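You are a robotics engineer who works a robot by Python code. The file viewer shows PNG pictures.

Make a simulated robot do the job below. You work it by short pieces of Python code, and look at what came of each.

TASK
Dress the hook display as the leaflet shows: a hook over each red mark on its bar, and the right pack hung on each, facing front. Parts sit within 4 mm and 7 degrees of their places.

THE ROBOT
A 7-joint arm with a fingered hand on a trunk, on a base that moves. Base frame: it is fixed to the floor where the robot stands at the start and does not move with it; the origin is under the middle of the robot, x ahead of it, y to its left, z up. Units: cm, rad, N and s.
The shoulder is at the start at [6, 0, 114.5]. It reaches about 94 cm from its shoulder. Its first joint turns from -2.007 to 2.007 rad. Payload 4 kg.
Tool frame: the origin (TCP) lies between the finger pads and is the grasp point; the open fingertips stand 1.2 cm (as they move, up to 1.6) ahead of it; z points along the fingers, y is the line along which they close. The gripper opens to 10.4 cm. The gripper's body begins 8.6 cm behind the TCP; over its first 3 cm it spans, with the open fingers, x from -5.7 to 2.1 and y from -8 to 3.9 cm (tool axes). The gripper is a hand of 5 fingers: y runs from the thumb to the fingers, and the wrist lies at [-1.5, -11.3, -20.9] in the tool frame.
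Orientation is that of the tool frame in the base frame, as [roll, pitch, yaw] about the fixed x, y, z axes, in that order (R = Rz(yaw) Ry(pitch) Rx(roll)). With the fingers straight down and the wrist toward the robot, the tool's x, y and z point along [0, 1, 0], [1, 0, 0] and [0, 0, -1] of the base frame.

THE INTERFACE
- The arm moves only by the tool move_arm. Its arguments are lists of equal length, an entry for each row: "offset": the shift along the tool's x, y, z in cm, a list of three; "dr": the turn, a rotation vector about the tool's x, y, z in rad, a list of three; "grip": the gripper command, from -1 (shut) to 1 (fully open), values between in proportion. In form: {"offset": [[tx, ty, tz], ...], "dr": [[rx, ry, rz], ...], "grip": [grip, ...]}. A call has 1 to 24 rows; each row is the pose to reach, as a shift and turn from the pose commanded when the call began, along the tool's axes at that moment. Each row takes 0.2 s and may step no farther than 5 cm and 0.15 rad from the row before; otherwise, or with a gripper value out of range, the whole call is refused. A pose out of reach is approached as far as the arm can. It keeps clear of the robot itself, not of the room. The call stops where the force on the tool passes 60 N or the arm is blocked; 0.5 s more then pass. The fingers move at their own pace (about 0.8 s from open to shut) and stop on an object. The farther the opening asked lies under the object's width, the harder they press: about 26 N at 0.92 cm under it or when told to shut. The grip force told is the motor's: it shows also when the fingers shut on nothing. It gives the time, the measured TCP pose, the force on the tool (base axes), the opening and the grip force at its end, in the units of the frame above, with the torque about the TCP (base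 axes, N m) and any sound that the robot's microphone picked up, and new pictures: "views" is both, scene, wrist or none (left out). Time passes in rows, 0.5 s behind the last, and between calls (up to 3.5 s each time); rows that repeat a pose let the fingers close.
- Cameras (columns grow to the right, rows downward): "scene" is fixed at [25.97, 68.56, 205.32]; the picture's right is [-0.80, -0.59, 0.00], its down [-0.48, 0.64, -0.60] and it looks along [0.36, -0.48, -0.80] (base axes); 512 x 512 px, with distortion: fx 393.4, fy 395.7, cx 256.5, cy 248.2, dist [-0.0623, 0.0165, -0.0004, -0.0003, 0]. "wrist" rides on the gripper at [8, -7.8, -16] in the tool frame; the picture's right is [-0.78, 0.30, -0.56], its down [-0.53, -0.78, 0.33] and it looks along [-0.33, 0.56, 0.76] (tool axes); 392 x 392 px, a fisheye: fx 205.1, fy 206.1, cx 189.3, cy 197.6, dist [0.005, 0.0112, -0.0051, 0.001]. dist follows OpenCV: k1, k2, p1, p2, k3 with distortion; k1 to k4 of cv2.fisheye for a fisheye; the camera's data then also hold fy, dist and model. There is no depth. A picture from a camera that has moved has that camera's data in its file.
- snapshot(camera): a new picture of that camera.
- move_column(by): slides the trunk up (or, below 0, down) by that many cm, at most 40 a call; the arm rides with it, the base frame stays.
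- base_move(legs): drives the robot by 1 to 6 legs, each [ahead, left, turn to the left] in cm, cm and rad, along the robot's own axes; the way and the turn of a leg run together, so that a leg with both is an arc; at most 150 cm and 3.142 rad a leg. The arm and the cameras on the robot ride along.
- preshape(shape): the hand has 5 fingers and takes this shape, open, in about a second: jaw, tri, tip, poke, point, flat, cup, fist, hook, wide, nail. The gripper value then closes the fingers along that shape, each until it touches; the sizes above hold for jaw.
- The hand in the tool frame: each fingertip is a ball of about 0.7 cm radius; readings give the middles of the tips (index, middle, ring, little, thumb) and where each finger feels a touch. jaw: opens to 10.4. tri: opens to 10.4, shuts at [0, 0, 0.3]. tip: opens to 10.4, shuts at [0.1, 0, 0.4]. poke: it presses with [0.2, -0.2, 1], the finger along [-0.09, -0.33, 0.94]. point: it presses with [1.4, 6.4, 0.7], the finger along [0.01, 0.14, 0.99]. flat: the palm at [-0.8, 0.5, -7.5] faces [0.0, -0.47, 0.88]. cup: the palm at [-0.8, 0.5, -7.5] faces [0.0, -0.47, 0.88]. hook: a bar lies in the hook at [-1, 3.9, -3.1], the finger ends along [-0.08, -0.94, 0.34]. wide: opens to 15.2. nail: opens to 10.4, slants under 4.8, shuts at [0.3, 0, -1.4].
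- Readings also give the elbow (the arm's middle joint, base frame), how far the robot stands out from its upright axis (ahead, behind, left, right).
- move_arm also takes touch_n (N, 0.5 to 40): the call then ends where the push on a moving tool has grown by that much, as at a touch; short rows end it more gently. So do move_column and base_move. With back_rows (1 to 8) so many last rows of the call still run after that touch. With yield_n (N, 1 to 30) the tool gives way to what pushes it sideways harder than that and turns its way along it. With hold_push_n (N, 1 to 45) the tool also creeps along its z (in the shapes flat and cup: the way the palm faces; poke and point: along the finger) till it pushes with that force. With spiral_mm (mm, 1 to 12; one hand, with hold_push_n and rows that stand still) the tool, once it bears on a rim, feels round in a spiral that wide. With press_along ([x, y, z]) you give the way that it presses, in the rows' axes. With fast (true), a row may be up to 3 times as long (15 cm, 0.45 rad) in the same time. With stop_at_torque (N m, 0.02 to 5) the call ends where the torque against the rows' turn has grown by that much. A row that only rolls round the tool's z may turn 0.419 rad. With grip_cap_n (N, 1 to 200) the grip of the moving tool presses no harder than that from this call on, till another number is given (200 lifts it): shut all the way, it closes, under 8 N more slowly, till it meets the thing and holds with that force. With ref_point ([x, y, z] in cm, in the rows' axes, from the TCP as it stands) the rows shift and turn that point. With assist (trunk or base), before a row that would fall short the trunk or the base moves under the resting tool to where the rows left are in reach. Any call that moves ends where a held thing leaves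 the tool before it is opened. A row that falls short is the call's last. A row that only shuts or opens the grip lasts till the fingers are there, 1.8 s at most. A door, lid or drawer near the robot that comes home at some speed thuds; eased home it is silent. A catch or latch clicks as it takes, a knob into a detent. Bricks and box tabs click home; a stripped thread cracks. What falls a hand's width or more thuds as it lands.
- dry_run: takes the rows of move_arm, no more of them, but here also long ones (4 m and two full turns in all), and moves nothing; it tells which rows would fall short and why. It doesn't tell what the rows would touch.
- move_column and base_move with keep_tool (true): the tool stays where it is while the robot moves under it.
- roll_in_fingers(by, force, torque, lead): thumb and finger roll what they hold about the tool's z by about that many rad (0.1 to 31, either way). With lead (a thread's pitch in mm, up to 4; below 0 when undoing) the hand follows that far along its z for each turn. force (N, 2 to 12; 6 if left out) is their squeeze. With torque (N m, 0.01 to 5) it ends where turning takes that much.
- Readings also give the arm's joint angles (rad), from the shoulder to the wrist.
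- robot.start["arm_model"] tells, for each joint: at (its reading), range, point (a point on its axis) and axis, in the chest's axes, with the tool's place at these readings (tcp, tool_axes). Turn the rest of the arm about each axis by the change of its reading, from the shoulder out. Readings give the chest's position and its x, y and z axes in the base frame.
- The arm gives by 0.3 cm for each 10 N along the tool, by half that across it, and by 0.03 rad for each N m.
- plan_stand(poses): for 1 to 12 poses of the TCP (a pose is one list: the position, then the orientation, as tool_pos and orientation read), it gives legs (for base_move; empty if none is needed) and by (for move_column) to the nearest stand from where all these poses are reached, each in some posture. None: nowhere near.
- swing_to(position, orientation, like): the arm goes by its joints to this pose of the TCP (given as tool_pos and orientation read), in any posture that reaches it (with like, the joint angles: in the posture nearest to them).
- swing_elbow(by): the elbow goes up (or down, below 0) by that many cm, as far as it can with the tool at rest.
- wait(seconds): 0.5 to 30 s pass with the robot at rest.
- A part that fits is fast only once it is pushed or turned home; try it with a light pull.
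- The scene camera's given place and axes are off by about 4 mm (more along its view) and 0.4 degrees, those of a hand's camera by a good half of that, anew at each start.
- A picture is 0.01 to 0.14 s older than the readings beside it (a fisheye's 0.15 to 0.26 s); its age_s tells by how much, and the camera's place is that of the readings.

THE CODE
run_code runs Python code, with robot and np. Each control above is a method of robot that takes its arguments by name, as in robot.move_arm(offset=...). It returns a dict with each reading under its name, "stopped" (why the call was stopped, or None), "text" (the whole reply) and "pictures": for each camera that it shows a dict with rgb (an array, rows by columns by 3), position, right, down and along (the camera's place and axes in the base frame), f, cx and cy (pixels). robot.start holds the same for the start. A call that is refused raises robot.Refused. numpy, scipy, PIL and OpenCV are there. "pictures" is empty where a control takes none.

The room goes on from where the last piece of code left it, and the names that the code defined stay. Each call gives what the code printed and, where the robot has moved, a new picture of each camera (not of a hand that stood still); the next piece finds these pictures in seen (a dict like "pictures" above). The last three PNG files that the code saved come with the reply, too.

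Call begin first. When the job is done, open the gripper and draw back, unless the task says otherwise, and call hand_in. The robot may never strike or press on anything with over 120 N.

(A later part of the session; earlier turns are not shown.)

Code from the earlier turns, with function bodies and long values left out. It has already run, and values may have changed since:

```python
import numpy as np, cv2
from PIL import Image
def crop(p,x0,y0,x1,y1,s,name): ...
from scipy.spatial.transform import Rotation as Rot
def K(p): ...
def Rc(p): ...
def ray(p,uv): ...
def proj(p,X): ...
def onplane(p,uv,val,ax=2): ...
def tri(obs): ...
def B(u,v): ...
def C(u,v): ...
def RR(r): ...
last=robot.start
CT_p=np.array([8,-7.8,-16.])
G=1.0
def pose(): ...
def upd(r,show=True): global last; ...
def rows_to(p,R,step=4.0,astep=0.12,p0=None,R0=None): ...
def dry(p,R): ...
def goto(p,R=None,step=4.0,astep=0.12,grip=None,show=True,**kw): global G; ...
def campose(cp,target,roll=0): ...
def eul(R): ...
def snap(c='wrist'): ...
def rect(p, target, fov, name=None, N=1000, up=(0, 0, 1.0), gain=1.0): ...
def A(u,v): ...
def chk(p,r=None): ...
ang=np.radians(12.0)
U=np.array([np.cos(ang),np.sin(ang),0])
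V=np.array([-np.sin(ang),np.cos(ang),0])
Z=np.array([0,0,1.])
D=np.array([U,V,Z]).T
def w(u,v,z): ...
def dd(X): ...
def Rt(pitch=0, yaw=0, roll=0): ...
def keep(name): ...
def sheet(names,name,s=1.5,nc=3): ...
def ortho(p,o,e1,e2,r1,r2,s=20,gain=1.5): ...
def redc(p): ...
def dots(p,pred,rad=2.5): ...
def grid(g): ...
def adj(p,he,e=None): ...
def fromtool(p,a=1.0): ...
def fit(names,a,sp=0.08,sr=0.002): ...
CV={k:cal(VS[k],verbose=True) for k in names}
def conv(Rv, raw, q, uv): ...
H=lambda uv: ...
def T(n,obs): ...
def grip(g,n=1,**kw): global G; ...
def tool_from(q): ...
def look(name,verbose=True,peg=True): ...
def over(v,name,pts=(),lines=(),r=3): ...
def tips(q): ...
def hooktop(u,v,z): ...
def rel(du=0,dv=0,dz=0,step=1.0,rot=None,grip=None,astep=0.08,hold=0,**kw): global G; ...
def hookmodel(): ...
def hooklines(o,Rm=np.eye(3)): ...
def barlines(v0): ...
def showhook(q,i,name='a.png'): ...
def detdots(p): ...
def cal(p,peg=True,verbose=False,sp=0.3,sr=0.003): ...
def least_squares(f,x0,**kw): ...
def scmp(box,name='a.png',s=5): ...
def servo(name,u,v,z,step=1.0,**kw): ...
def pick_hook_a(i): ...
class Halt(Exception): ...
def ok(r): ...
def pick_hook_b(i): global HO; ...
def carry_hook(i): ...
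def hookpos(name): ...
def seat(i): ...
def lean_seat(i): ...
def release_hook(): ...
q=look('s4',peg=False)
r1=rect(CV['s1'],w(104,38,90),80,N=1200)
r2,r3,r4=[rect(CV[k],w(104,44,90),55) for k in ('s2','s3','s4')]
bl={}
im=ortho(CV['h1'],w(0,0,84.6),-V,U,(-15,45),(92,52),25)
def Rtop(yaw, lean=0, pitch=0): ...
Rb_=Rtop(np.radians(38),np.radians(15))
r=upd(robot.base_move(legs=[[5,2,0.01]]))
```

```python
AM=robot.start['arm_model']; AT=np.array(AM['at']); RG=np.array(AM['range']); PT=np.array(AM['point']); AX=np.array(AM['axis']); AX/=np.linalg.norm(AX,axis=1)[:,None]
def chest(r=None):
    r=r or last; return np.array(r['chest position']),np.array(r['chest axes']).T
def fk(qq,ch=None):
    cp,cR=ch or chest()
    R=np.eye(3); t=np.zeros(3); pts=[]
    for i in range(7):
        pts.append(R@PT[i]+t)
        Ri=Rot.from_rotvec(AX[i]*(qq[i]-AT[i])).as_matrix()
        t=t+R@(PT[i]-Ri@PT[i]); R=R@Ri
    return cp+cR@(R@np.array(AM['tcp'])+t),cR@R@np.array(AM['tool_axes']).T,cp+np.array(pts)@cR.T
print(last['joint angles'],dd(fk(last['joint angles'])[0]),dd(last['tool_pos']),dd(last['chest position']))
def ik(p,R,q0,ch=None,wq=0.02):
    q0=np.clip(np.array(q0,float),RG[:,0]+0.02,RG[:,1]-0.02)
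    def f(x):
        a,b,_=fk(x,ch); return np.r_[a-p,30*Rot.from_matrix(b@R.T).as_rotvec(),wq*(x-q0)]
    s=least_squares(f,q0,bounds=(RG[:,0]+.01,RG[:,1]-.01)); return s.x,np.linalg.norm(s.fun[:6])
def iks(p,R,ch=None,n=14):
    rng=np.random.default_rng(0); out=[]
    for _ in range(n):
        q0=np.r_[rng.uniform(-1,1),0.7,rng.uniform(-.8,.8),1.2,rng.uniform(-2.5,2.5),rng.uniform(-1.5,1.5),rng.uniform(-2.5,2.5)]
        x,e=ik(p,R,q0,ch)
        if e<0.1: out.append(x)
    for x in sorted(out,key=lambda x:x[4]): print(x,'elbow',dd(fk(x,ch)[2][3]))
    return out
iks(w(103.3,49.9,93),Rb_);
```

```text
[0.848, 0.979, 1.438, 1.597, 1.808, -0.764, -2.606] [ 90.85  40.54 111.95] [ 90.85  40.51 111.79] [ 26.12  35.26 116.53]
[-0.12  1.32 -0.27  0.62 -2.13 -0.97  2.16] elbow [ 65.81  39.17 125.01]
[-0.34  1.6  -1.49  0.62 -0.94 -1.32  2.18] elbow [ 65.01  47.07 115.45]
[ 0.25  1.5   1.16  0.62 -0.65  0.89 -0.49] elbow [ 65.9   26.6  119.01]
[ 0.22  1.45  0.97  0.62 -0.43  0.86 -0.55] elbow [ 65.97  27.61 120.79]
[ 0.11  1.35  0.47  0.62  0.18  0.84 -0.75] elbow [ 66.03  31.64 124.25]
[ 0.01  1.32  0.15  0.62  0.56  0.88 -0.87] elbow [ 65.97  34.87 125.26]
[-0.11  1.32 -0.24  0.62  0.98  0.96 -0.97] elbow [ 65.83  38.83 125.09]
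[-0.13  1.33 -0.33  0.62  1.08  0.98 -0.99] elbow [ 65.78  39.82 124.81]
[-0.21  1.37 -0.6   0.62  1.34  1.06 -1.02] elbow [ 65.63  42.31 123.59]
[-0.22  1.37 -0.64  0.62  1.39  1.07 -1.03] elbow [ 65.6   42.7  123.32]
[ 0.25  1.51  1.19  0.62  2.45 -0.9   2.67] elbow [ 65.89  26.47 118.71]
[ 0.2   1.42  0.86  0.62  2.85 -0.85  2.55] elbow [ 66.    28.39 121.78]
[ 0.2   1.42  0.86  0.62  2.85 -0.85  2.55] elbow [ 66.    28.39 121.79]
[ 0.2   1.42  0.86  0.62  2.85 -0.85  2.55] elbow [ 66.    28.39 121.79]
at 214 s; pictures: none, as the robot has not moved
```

```python
goto(w(72,32,126),Rt(0.1,0.1))
print(last['joint angles'])
x,e=ik(w(76,32,124),Rt(0,0.2),[0.2,0.5,0.3,1.5,0.3,0.5,-0.6]); print(x,e)
def swing(p,R,like):
    return upd(robot.swing_to(position=[float(a) for a in p],orientation=[float(a) for a in eul(R)],like=[float(a) for a in like]))
r=swing(w(76,32,124),Rt(0,0.2),x); print(r['joint angles'])
dry(w(103.3,49.9,93),Rb_);
```

```text
t 216.6 pos [63.66, 46.66, 125.79] ori [3.042, -0.004, 1.886] F [0.4, 0.1, -0.4] gap 2.27 gf 0.1  
[1.637, 0.817, 2.164, 1.925, 2.108, -1.066, -2.573]
[ 0.35 -0.01  0.14  1.77  0.34  0.81 -0.57] 1.0525186971581006e-05
t 221.4 pos [67.76, 47.09, 124.05] ori [-3.141, 0.003, 1.979] F [0.3, 0.2, 0.3] gap 2.27 gf 0.0  
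[0.693, -0.014, 0.48, 1.768, 0.346, 0.812, -0.576]
every row is in reach
fingertips at the last pose, as now bent (base frame): [[91.0, 72.4, 92.9], [92.3, 71.4, 92.4], [93.0, 67.4, 97.7], [93.9, 66.5, 98.0], [89.3, 69.0, 92.7]]
at 221 s; pictures: scene, wrist
```

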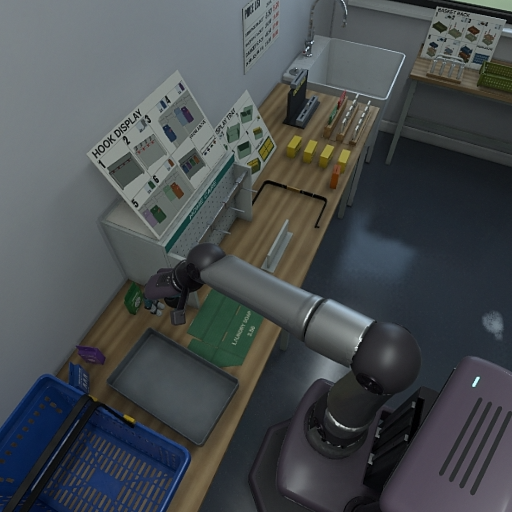

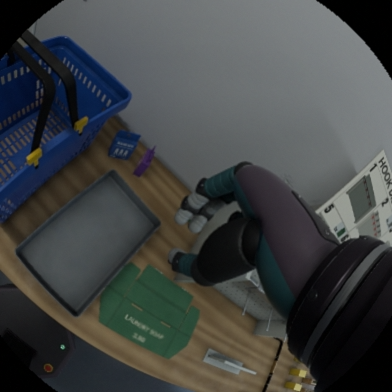

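```python
def packlines(c,yaw,W,Tk,Hb,Ht,zh,z0,Wt=None):
    # c: (u,v) centre; yaw: direction of the back normal; z0 bottom; Hb body height; Ht total height; zh hole height
    Wt=Wt or W-0.5
    b=w(np.cos(yaw),np.sin(yaw),0); l=w(-np.sin(yaw),np.cos(yaw),0); o=w(c[0],c[1],z0)
    P_=lambda x,y,z:o+x*b+y*l+z*Z
    L=[[P_(sx*Tk/2,sy*W/2,z) for sx,sy in [(-1,-1),(-1,1),(1,1),(1,-1),(-1,-1)]] for z in (0,Hb)]
    L+=[[P_(sx*Tk/2,sy*W/2,0),P_(sx*Tk/2,sy*W/2,Hb)] for sx,sy in [(-1,-1),(-1,1),(1,1),(1,-1)]]
    L+=[[P_(0,-Wt/2,Hb),P_(0,-Wt/2,Ht),P_(0,Wt/2,Ht),P_(0,Wt/2,Hb)]]
    L+=[[P_(0,.6*np.cos(t),zh+.6*np.sin(t)) for t in np.linspace(0,2*np.pi,17)]]
    return L
def side(v,name,pts,L):
    Image.fromarray(np.hstack([v['rgb'],over(v,None,pts,L)])).save(name)
BLUE=dict(W=6.65,Tk=2.8,Hb=8.8,Ht=12.05,zh=10.8)
grip(0.1,grip_cap_n=8)
ok(goto(w(98,42,114),Rb_)); ok(goto(w(103.1,49.2,103),Rb_,step=2,touch_n=4))
q=look('s5',peg=False); print(last['joint angles'])
side(rect(q,w(103,50,94),45,gain=1.7,N=800),'a.png',tips(q),packlines((102.9,50.42),np.radians(38),z0=85.25,**BLUE))
```

```text
t 223.2 pos [67.81, 47.08, 123.84] ori [-3.141, 0.003, 1.979] F [-0.6, 0.4, -0.4] gap 5.56 gf 0.1  
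t 225.1 pos [87.02, 61.6, 114.3] ori [-3.139, -0.26, 2.445] F [-0.9, -0.3, 0.0] gap 5.56 gf 0.0  
t 231.3 pos [90.57, 69.44, 102.97] ori [3.137, -0.266, 2.448] F [0.1, 0.2, -0.1] gap 5.56 gf 0.1  
s5 tool(disp) [103.01  49.14 102.91] reading [103.03  49.09 102.97] rot vs Rt0 mrad [258.9   83.53 662.6 ]
[0.134, 1.197, 0.51, 0.63, 0.136, 0.972, -0.663]
at 231 s; pictures: scene, wrist, a.png
```

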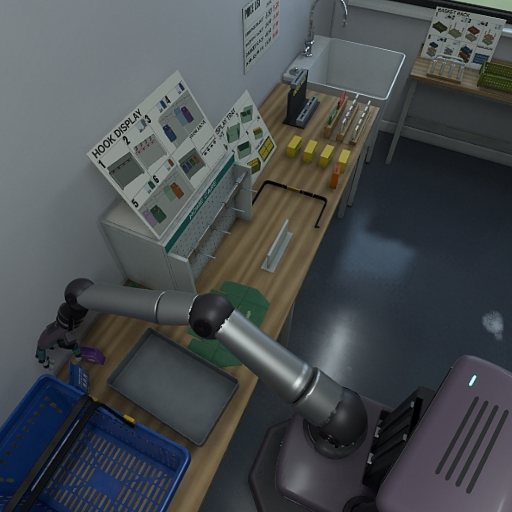

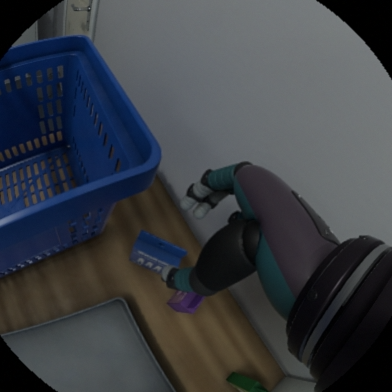

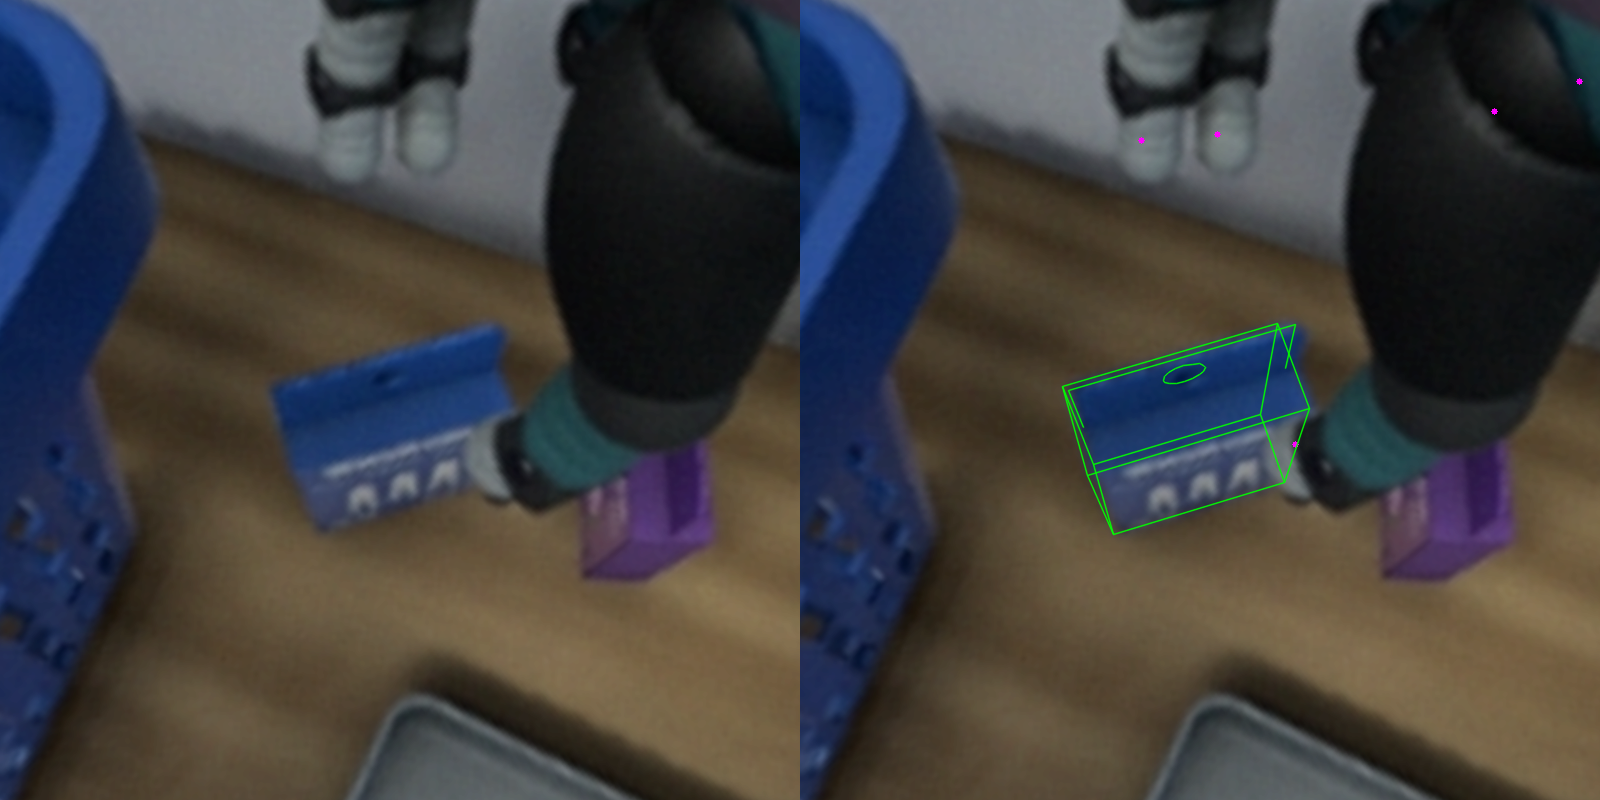

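```python
ok(servo('s5',103.28,49.72,98.5,R=Rb_,touch_n=3))
look('s6',peg=False)
ok(servo('s6',103.28,49.72,92.8,R=Rb_,touch_n=2.5))
q=look('s7',peg=False); print(last.get('touch'))
side(rect(q,w(103,50,94),50,gain=1.7,N=800),'a.png',tips(q),packlines((102.95,50.33),np.radians(38),z0=85.25,**BLUE))
```

```text
t 233.5 disp [103.31  49.77  98.47] F [-0.04 -0.2   1.1 ] T [ 0.01 -0.01 -0.02] gap 5.56 gf 0.1 
s6 tool(disp) [103.32  49.71  98.45] reading [103.31  49.77  98.47] rot vs Rt0 mrad [253.76  84.75 656.2 ]
t 236.2 disp [103.37  49.88  92.82] F [-0.35  0.28  0.5 ] T [-0.01  0.   -0.01] gap 5.56 gf 0.0 
s7 tool(disp) [103.33  49.82  92.85] reading [103.37  49.88  92.82] rot vs Rt0 mrad [254.74  84.69 657.56]
None
at 236 s; pictures: scene, wrist, a.png
```

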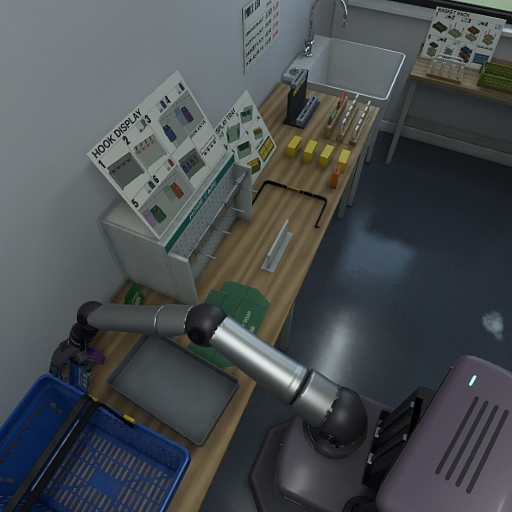

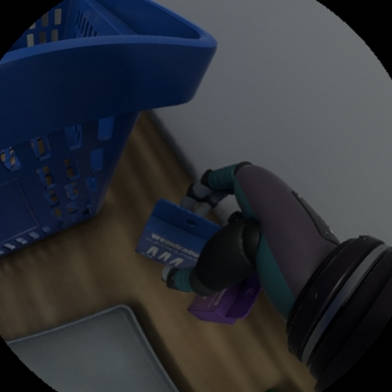

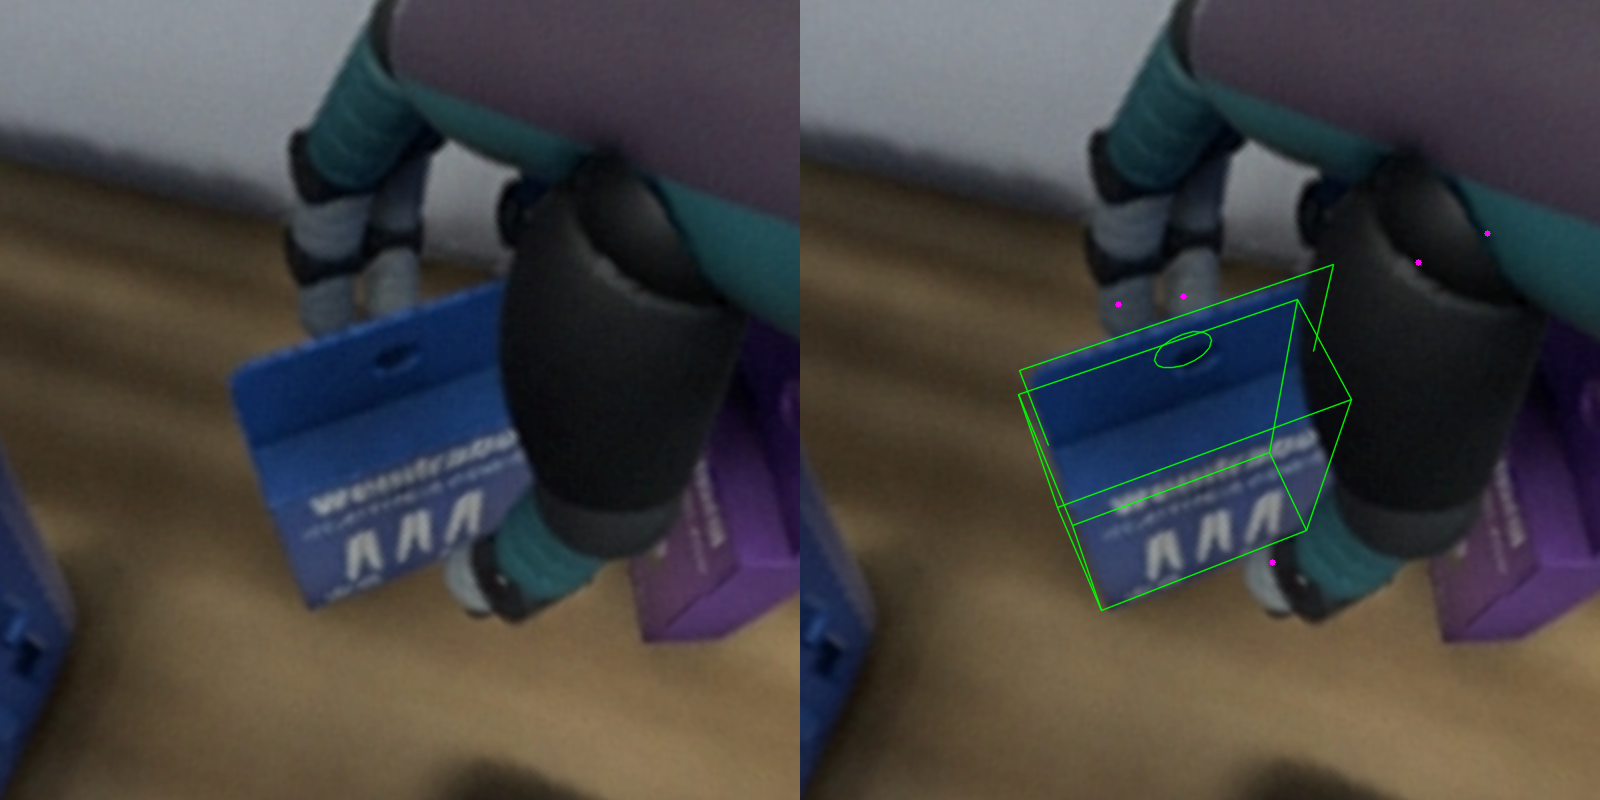

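```python
ok(rel(0,-0.15,-0.25,touch_n=2.5))
r=grip(-1,grip_cap_n=6); print(r.get('touch'),r['fingertips'])
r=rel(0,0,0,grip_cap_n=10,hold=2); print(r.get('touch'))
q=look('s8',peg=False); ZG=dd(last['tool_pos'])[2]
r=ok(rel(0,0,2,step=0.5,touch_n=5)); r=upd(robot.wait(seconds=1)); print(r.get('touch'))
q2=look('s9',peg=False)
Image.fromarray(np.hstack([rect(a,tool_from(a)[0],55,gain=1.7,N=800)['rgb'] for a in (q,q2)])).save('a.png')
```

```text
t 237.0 disp [103.31  49.63  92.66] F [-0.43 -0.11 -0.2 ] T [ 0.01  0.01 -0.02] gap 5.56 gf 0.0 
t 238.8 pos [90.77, 70.04, 92.64] ori [3.14, -0.263, 2.442] F [0.3, -0.4, 0.6] gap 2.14 gf 6.2  
[[0.93, 1.16, 0.43], [-0.96, 1.22, 0.36], None, None, [0.06, -1.62, 0.29]] [[0.93, 1.68, 0.41], [-0.92, 1.72, 0.4], [-2.47, -0.64, -5.79], [-3.63, -0.78, -6.39], [-0.03, -2.24, 0.31]]
t 239.8 disp [103.34  49.65  92.64] F [-0.57  0.22  0.8 ] T [ 0.   -0.03 -0.03] gap 2.14 gf 9.8 
[[0.9, 1.18, 0.43], [-0.9, 1.11, 0.48], None, None, [0.0, -1.58, 0.32]]
s8 tool(disp) [103.27  49.71  92.62] reading [103.34  49.65  92.64] rot vs Rt0 mrad [253.15  83.7  657.44]
t 241.3 disp [103.22  49.61  94.63] F [-0.6   0.54  0.  ] T [ 0.01 -0.    0.03] gap 2.14 gf 10.3 
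t 242.3 pos [90.66, 70.01, 94.64] ori [3.139, -0.262, 2.441] F [0.2, -0.6, 0.7] gap 2.14 gf 10.4  
[[0.85, 1.16, 0.4], [-0.83, 1.1, 0.48], None, None, [-0.01, -1.61, 0.29]]
s9 tool(disp) [103.22  49.63  94.59] reading [103.23  49.63  94.64] rot vs Rt0 mrad [252.98  84.42 656.13]
at 242 s; pictures: scene, wrist, a.png
```

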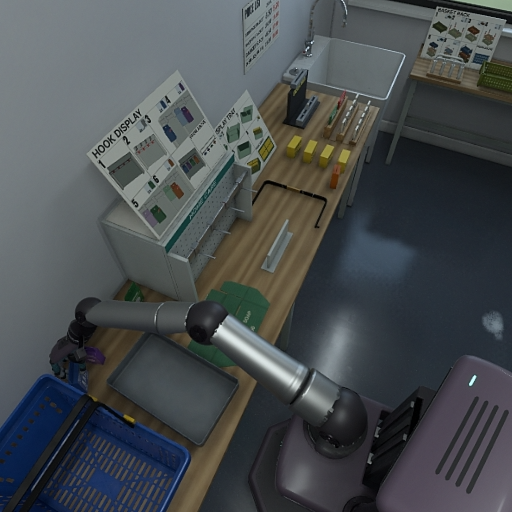

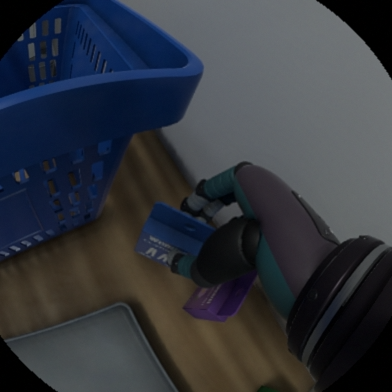

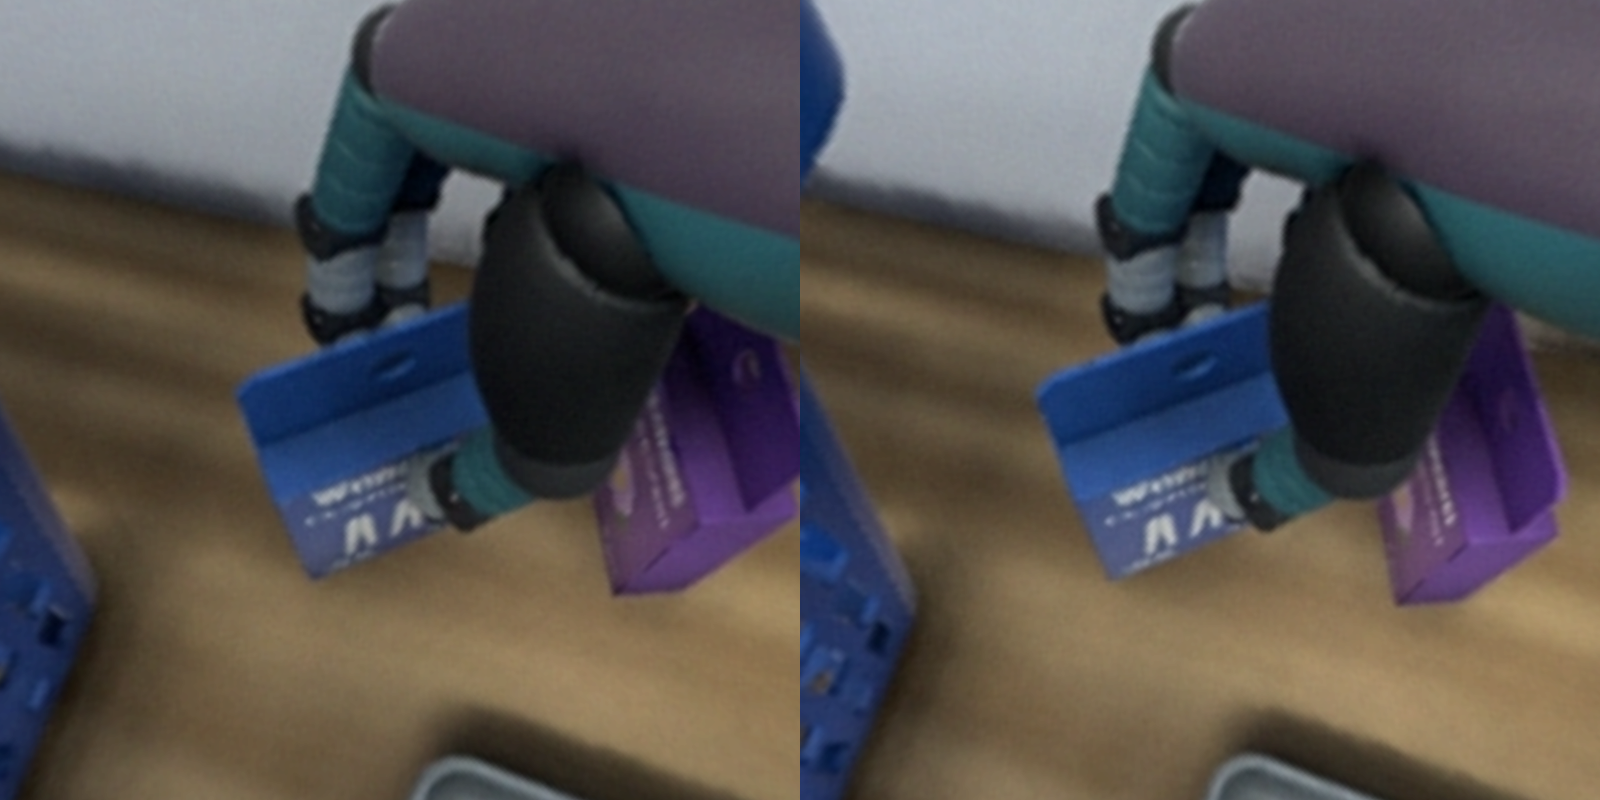

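```python
ok(rel(0,-1.2,5,touch_n=4)); ok(rel(0,-1.2,6.5,touch_n=4)); ok(rel(-6,-7,4,step=2))
ok(goto(w(78,32,113),Rtop(0,np.radians(15)),step=3,astep=0.08)); print(last['joint angles'],last['touch'])
def Rstd(p=np.radians(60),yaw=0): return Rt(p,yaw,np.pi/2)
for bu,bv in [(8,8),(10,0)]:
    ch=(w(bu,bv,112),D)
    print('base',bu,bv)
    x=np.array([0,0.6,0.2,1.6,0.2,0.5,-0.6])
    for n,p,R in [('put',w(64.5,-6.7,92.6),Rtop(0,np.radians(15))),('up',w(62,-6,104),Rtop(0,np.radians(15))),('std',w(64.5,-6,91),Rstd()),('h1',w(82,6,104),Rstd()),('h4',w(82,-24.5,104),Rstd())]:
        x,e=ik(p,R,x,ch); print(n,x,round(e,2),dd(fk(x,ch)[2][3]),dd(fk(x,ch)[2][5]))
```

```text
t 244.8 disp [103.4   48.51  99.47] F [-0.47 -1.23 -1.3 ] T [ 0.    0.01 -0.01] gap 2.14 gf 9.8 
t 248.2 disp [103.41  47.29 106.09] F [ 0.29 -0.06 -0.8 ] T [ 0.01 -0.    0.02] gap 2.14 gf 10.0 
t 249.9 disp [ 97.41  40.21 110.19] F [-0.17  0.65  0.1 ] T [ 0.01 -0.02  0.  ] gap 2.14 gf 10.0 
t 252.3 pos [69.71, 47.57, 112.85] ori [3.138, -0.263, 1.777] F [-0.5, -0.5, -0.8] gap 2.14 gf 9.9  
[0.806, 0.208, 0.585, 1.941, 0.553, 0.497, -0.595] [[0.8, 1.15, 0.42], [-0.84, 1.21, 0.41], None, None, [0.02, -1.57, 0.28]]
base 8 8
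put [ 0.96  0.78  0.61  1.76  0.45  0.28 -0.91] 0.0 [ 28.16 -12.13 136.88] [ 53.15 -13.56 112.42]
up [ 1.    0.47  0.61  1.79  0.47  0.52 -0.78] 0.0 [ 22.49  -5.38 143.21] [ 50.65 -12.86 123.82]
std [ 0.75  1.08  0.72  2.13  0.53 -1.38  0.62] 0.0 [ 36.54 -13.03 128.53] [ 45.63   5.35 100.16]
h1 [ 0.43  1.05  0.98  1.55  0.96 -1.33  0.1 ] 0.0 [ 41.45  -4.69 129.57] [ 63.13  17.35 113.16]
h4 [ 0.92  1.05  0.88  1.4   0.81 -0.74 -0.06] 0.0 [ 32.26 -16.28 129.35] [ 63.13 -13.15 113.16]
base 10 0
put [ 0.91  0.72  0.7   1.94  0.32  0.1  -0.68] 0.0 [ 30.08 -18.27 138.31] [ 53.15 -13.56 112.42]
up [ 1.02  0.37  0.79  1.97  0.41  0.38 -0.6 ] 0.0 [ 22.57 -10.89 144.61] [ 50.65 -12.86 123.82]
std [ 0.48  1.06  0.7   2.18  0.73 -1.53  0.75] 0.0 [ 43.02 -14.23 129.06] [ 45.63   5.35 100.16]
h1 [ 0.24  1.02  0.93  1.54  1.06 -1.43  0.17] 0.0 [ 44.91  -7.1  130.35] [ 63.13  17.35 113.16]
h4 [ 0.83  0.94  0.83  1.59  0.83 -0.87  0.11] 0.0 [ 35.11 -20.74 132.71] [ 63.13 -13.15 113.16]
at 252 s; pictures: scene, wrist
```

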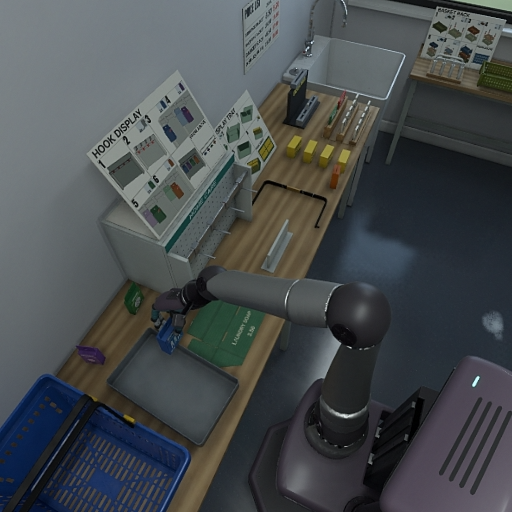

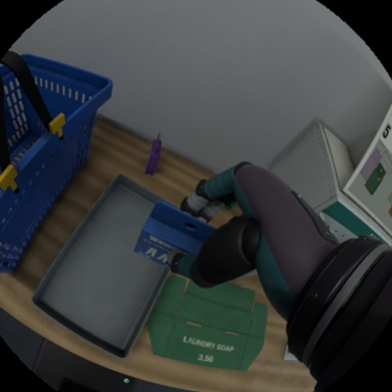

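```python
def base_to(u,v,head=ang):
    x,y,h=last['robot x, y, heading']; d=w(u,v,0)[:2]-[x,y]
    a=d@[np.cos(h),np.sin(h)]; l=d@[-np.sin(h),np.cos(h)]
    r=upd(robot.base_move(legs=[[float(a),float(l),float(head-h)]])); x,y,h=r['robot x, y, heading']; print('base',dd([x,y,0])[:2],h,'tool',dd(r['tool_pos'])); return r
ok(rel(4,0,0,step=2))
ok(base_to(8,12))
RP=Rtop(0,np.radians(15))
ok(goto(w(64.5,-6.7,104),RP,step=3)); ok(goto(w(64.5,-6.7,95),RP,step=2,touch_n=3)); print(last['joint angles'])
q=look('t0'); v=rect(q,tool_from(q)[0],55,gain=1.7,N=800); Image.fromarray(v['rgb']).save('a.png')
```

```text
t 253.3 disp [ 81.91  32.11 112.95] F [ 0.61  0.48 -0.9 ] T [ 0.03  0.   -0.01] gap 2.14 gf 10.0 
t 255.7 pos [60.88, 21.75, 113.0] ori [3.14, -0.262, 1.779] F [0.9, 0.3, -0.5] gap 2.13 gf 10.1  
base [ 7.7 11.7] 0.214 tool [ 64.07   8.62 113.  ]
t 258.4 pos [64.5, 7.02, 103.92] ori [3.14, -0.262, 1.779] F [0.0, 0.3, -0.8] gap 2.03 gf 10.3  
t 262.5 pos [64.56, 6.78, 95.03] ori [3.14, -0.262, 1.779] F [-0.1, -0.3, -0.8] gap 2.03 gf 9.7  
[1.007, 0.855, 0.592, 1.688, 0.449, 0.319, -0.993]
dots 128 corr [ 0.17  0.12 -0.22] [-0.27  2.28 -0.58] med 0.05 sd [0.02 0.03 0.03]
t0 tool(disp) [64.58 -6.64 94.83] reading [64.56 -6.79 95.03] rot vs Rt0 mrad [261.52   0.24  -2.76]
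at 262 s; pictures: scene, wrist, a.png
```

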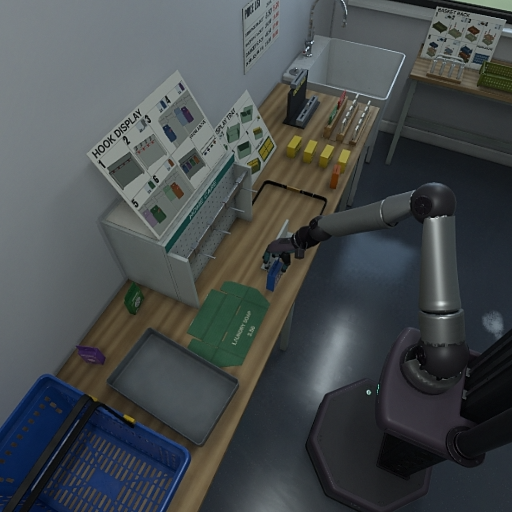

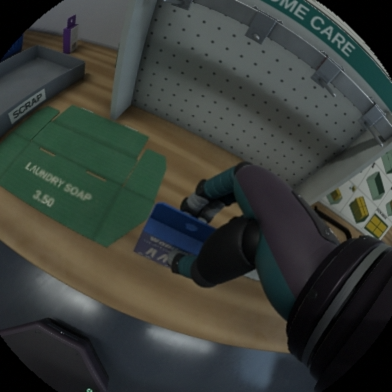

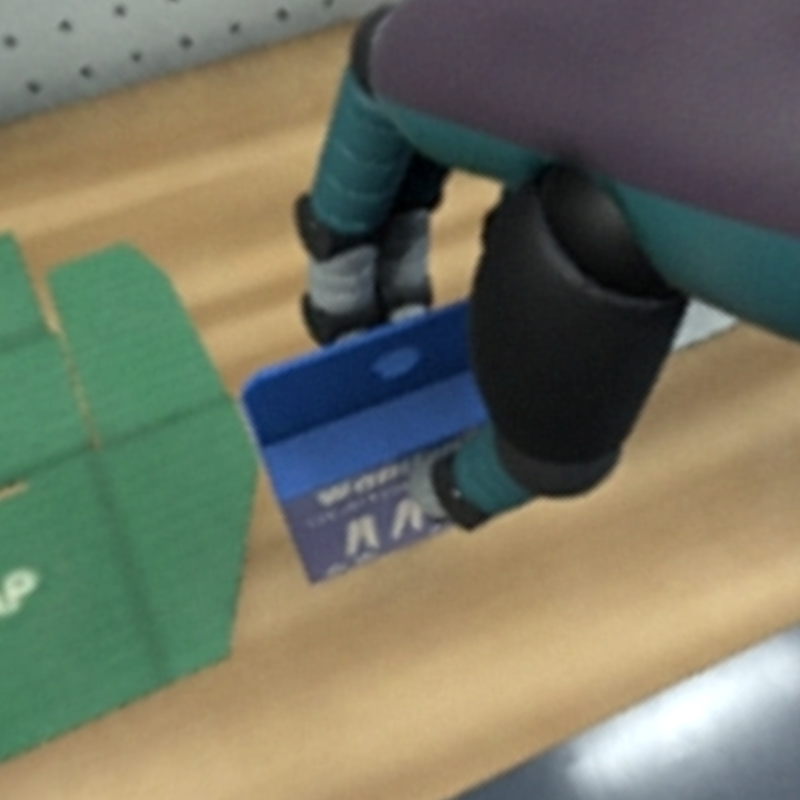

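```python
ok(rel(0,0,-1.5,step=0.5,touch_n=2.5))
r=rel(0,0,-2,step=0.12,touch_n=2.5)
r=upd(robot.wait(seconds=0.6)); print(dd(r['ft_force']))
q=look('t1'); v=rect(q,tool_from(q)[0],55,gain=1.7,N=800)
p=dd(tool_from(q)[0])
side(v,'a.png',tips(q),packlines((p[0]-0.2,p[1]+0.75),0,z0=84.55,**BLUE))
```

```text
t 263.6 disp [64.52 -6.77 93.44] F [ 0.15 -0.24 -0.9 ] T [-0.01 -0.02  0.02] gap 2.03 gf 10.2 
t 266.5 disp [64.57 -6.76 92.44] F [0.  0.  0.5] T [-0.03 -0.03  0.03] gap 2.03 gf 10.6 stopped in row 12: the force on the tool changed by as much as was asked; the commanded pose now lies on the row's line, as far along as the tool got
t 267.1 pos [64.56, 6.8, 92.45] ori [3.14, -0.262, 1.779] F [-0.4, 1.4, 1.0] gap 2.03 gf 10.0  
[-0.1   1.45  1.  ]
dots 122 corr [ 0.1   0.18 -0.27] [-1.35  2.65 -1.06] med 0.06 sd [0.02 0.03 0.03]
t1 tool(disp) [64.55 -6.63 92.22] reading [64.56 -6.77 92.45] rot vs Rt0 mrad [260.94   0.98  -3.49]
at 267 s; pictures: scene, wrist, a.png
```

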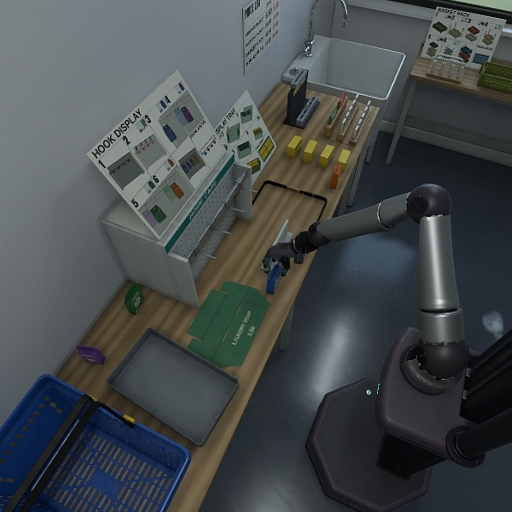

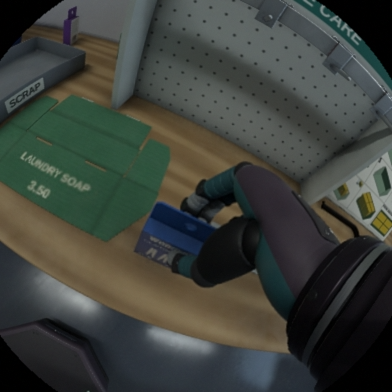

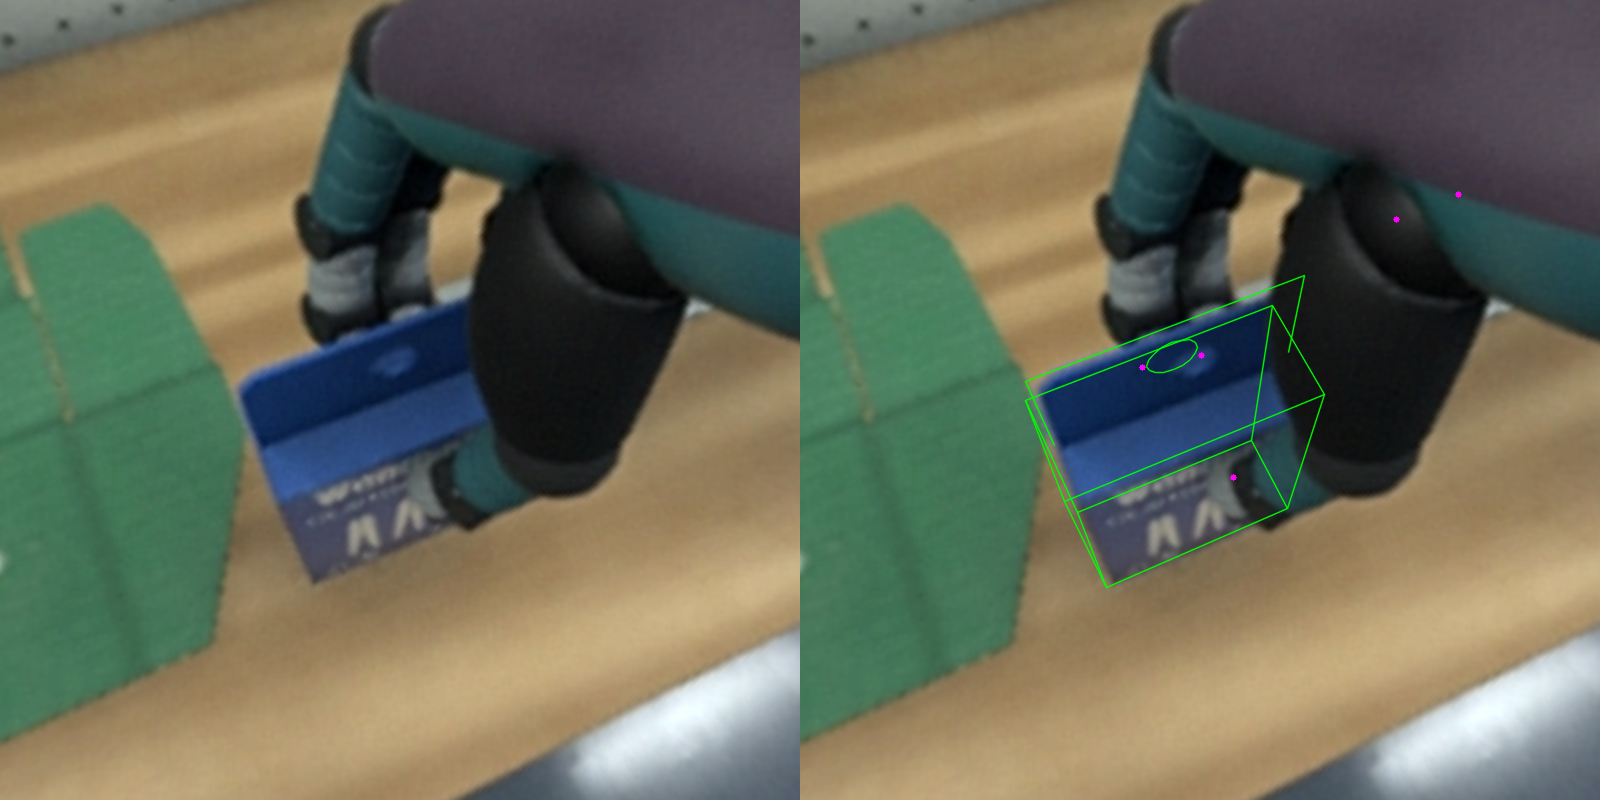

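```python
def open_slow(g0,g1,n=6):
    global G
    gs=list(np.linspace(g0,g1,n)); G=g1
    return upd(robot.move_arm(offset=[[0,0,0]]*n,dr=[[0,0,0]]*n,grip=[float(g) for g in gs]))
rel(0,0,0,grip_cap_n=3,hold=2)
open_slow(-0.5,0.1)
look('t2')
ok(rel(0,0,8,step=1.5,touch_n=3)); look('t3')
ok(rel(-3,0,5,step=2))
grip(0.85)
RS=Rstd(np.radians(60))
dry(w(55,-6,101),RS)
ok(goto(w(57,-6,104),Rstd(np.radians(50)))); print(last['joint angles']); look('t4')
ok(goto(w(55,-6,96.5),RS)); print(last['joint angles']); look('t5')
RV={k:rect(CV[k],w(64.4,-6,91.5),45,n+'.png',gain=1.8) for k,n in zip(['t3','t4','t5'],'abc')}
```

```text
t 268.3 disp [64.63 -6.76 92.46] F [ 0.35 -0.28 -0.4 ] T [-0.01  0.01  0.  ] gap 2.18 gf 3.0 
t 271.8 pos [64.62, 6.83, 92.47] ori [3.14, -0.262, 1.779] F [0.7, -0.3, -0.2] gap 5.66 gf 0.1  
dots 122 corr [ 0.1   0.18 -0.29] [-1.35  2.24 -1.18] med 0.05 sd [0.02 0.03 0.03]
t2 tool(disp) [64.61 -6.61 92.23] reading [64.63 -6.75 92.47] rot vs Rt0 mrad [261.04   0.53  -3.53]
t 275.4 disp [ 64.62  -6.83 100.43] F [-0.26 -0.25  0.3 ] T [-0.02  0.01 -0.03] gap 5.74 gf 0.1 
dots 115 corr [ 0.12  0.2  -0.4 ] [-1.77  2.84 -2.24] med 0.06 sd [0.02 0.03 0.03]
t3 tool(disp) [64.61 -6.67 99.97] reading [ 64.62  -6.83 100.43] rot vs Rt0 mrad [260.4   -0.04  -4.17]
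t 276.8 disp [ 61.71  -6.69 105.49] F [ 0.2  -0.04 -1.4 ] T [-0.02 -0.03  0.  ] gap 5.72 gf 0.1 
t 277.5 pos [61.77, 6.28, 105.5] ori [3.14, -0.262, 1.779] F [-0.8, -0.9, 0.7] gap 9.52 gf 0.1  
every row is in reach
fingertips at the last pose, as now bent (base frame): [[56.8, 0.2, 101.5], [56.0, 0.0, 100.1], [48.8, 4.8, 101.7], [47.7, 4.8, 101.0], [54.0, 10.9, 100.9]]
t 280.9 pos [56.84, 5.91, 104.06] ori [-3.138, -0.869, 0.21] F [-0.6, -0.2, -0.5] gap 9.54 gf 0.0  
[1.382, 1.117, 1.37, 2.363, 0.73, -1.414, -0.033]
dots 107 corr [-0.13 -0.12  0.03] [-1.9   8.18  9.06] med 0.04 sd [0.04 0.05 0.05]
t4 tool(disp) [ 56.59  -6.16 104.02] reading [ 56.83  -6.04 104.06] rot vs Rt0 mrad [  675.77  -667.3  -1453.46]
t 281.9 pos [55.07, 5.52, 96.47] ori [-3.138, -1.051, 0.206] F [-0.9, -0.6, -0.3] gap 9.54 gf 0.1  
[1.321, 1.365, 0.983, 2.398, 0.162, -1.555, 0.262]
dots 108 corr [-0.08 -0.19  0.13] [ 1.2  10.59  0.1 ] med 0.04 sd [0.03 0.06 0.08]
t5 tool(disp) [54.77 -6.26 96.45] reading [55.01 -6.05 96.47] rot vs Rt0 mrad [  812.16  -807.93 -1416.17]
at 282 s; pictures: scene, wrist, a.png, b.png, c.png
```

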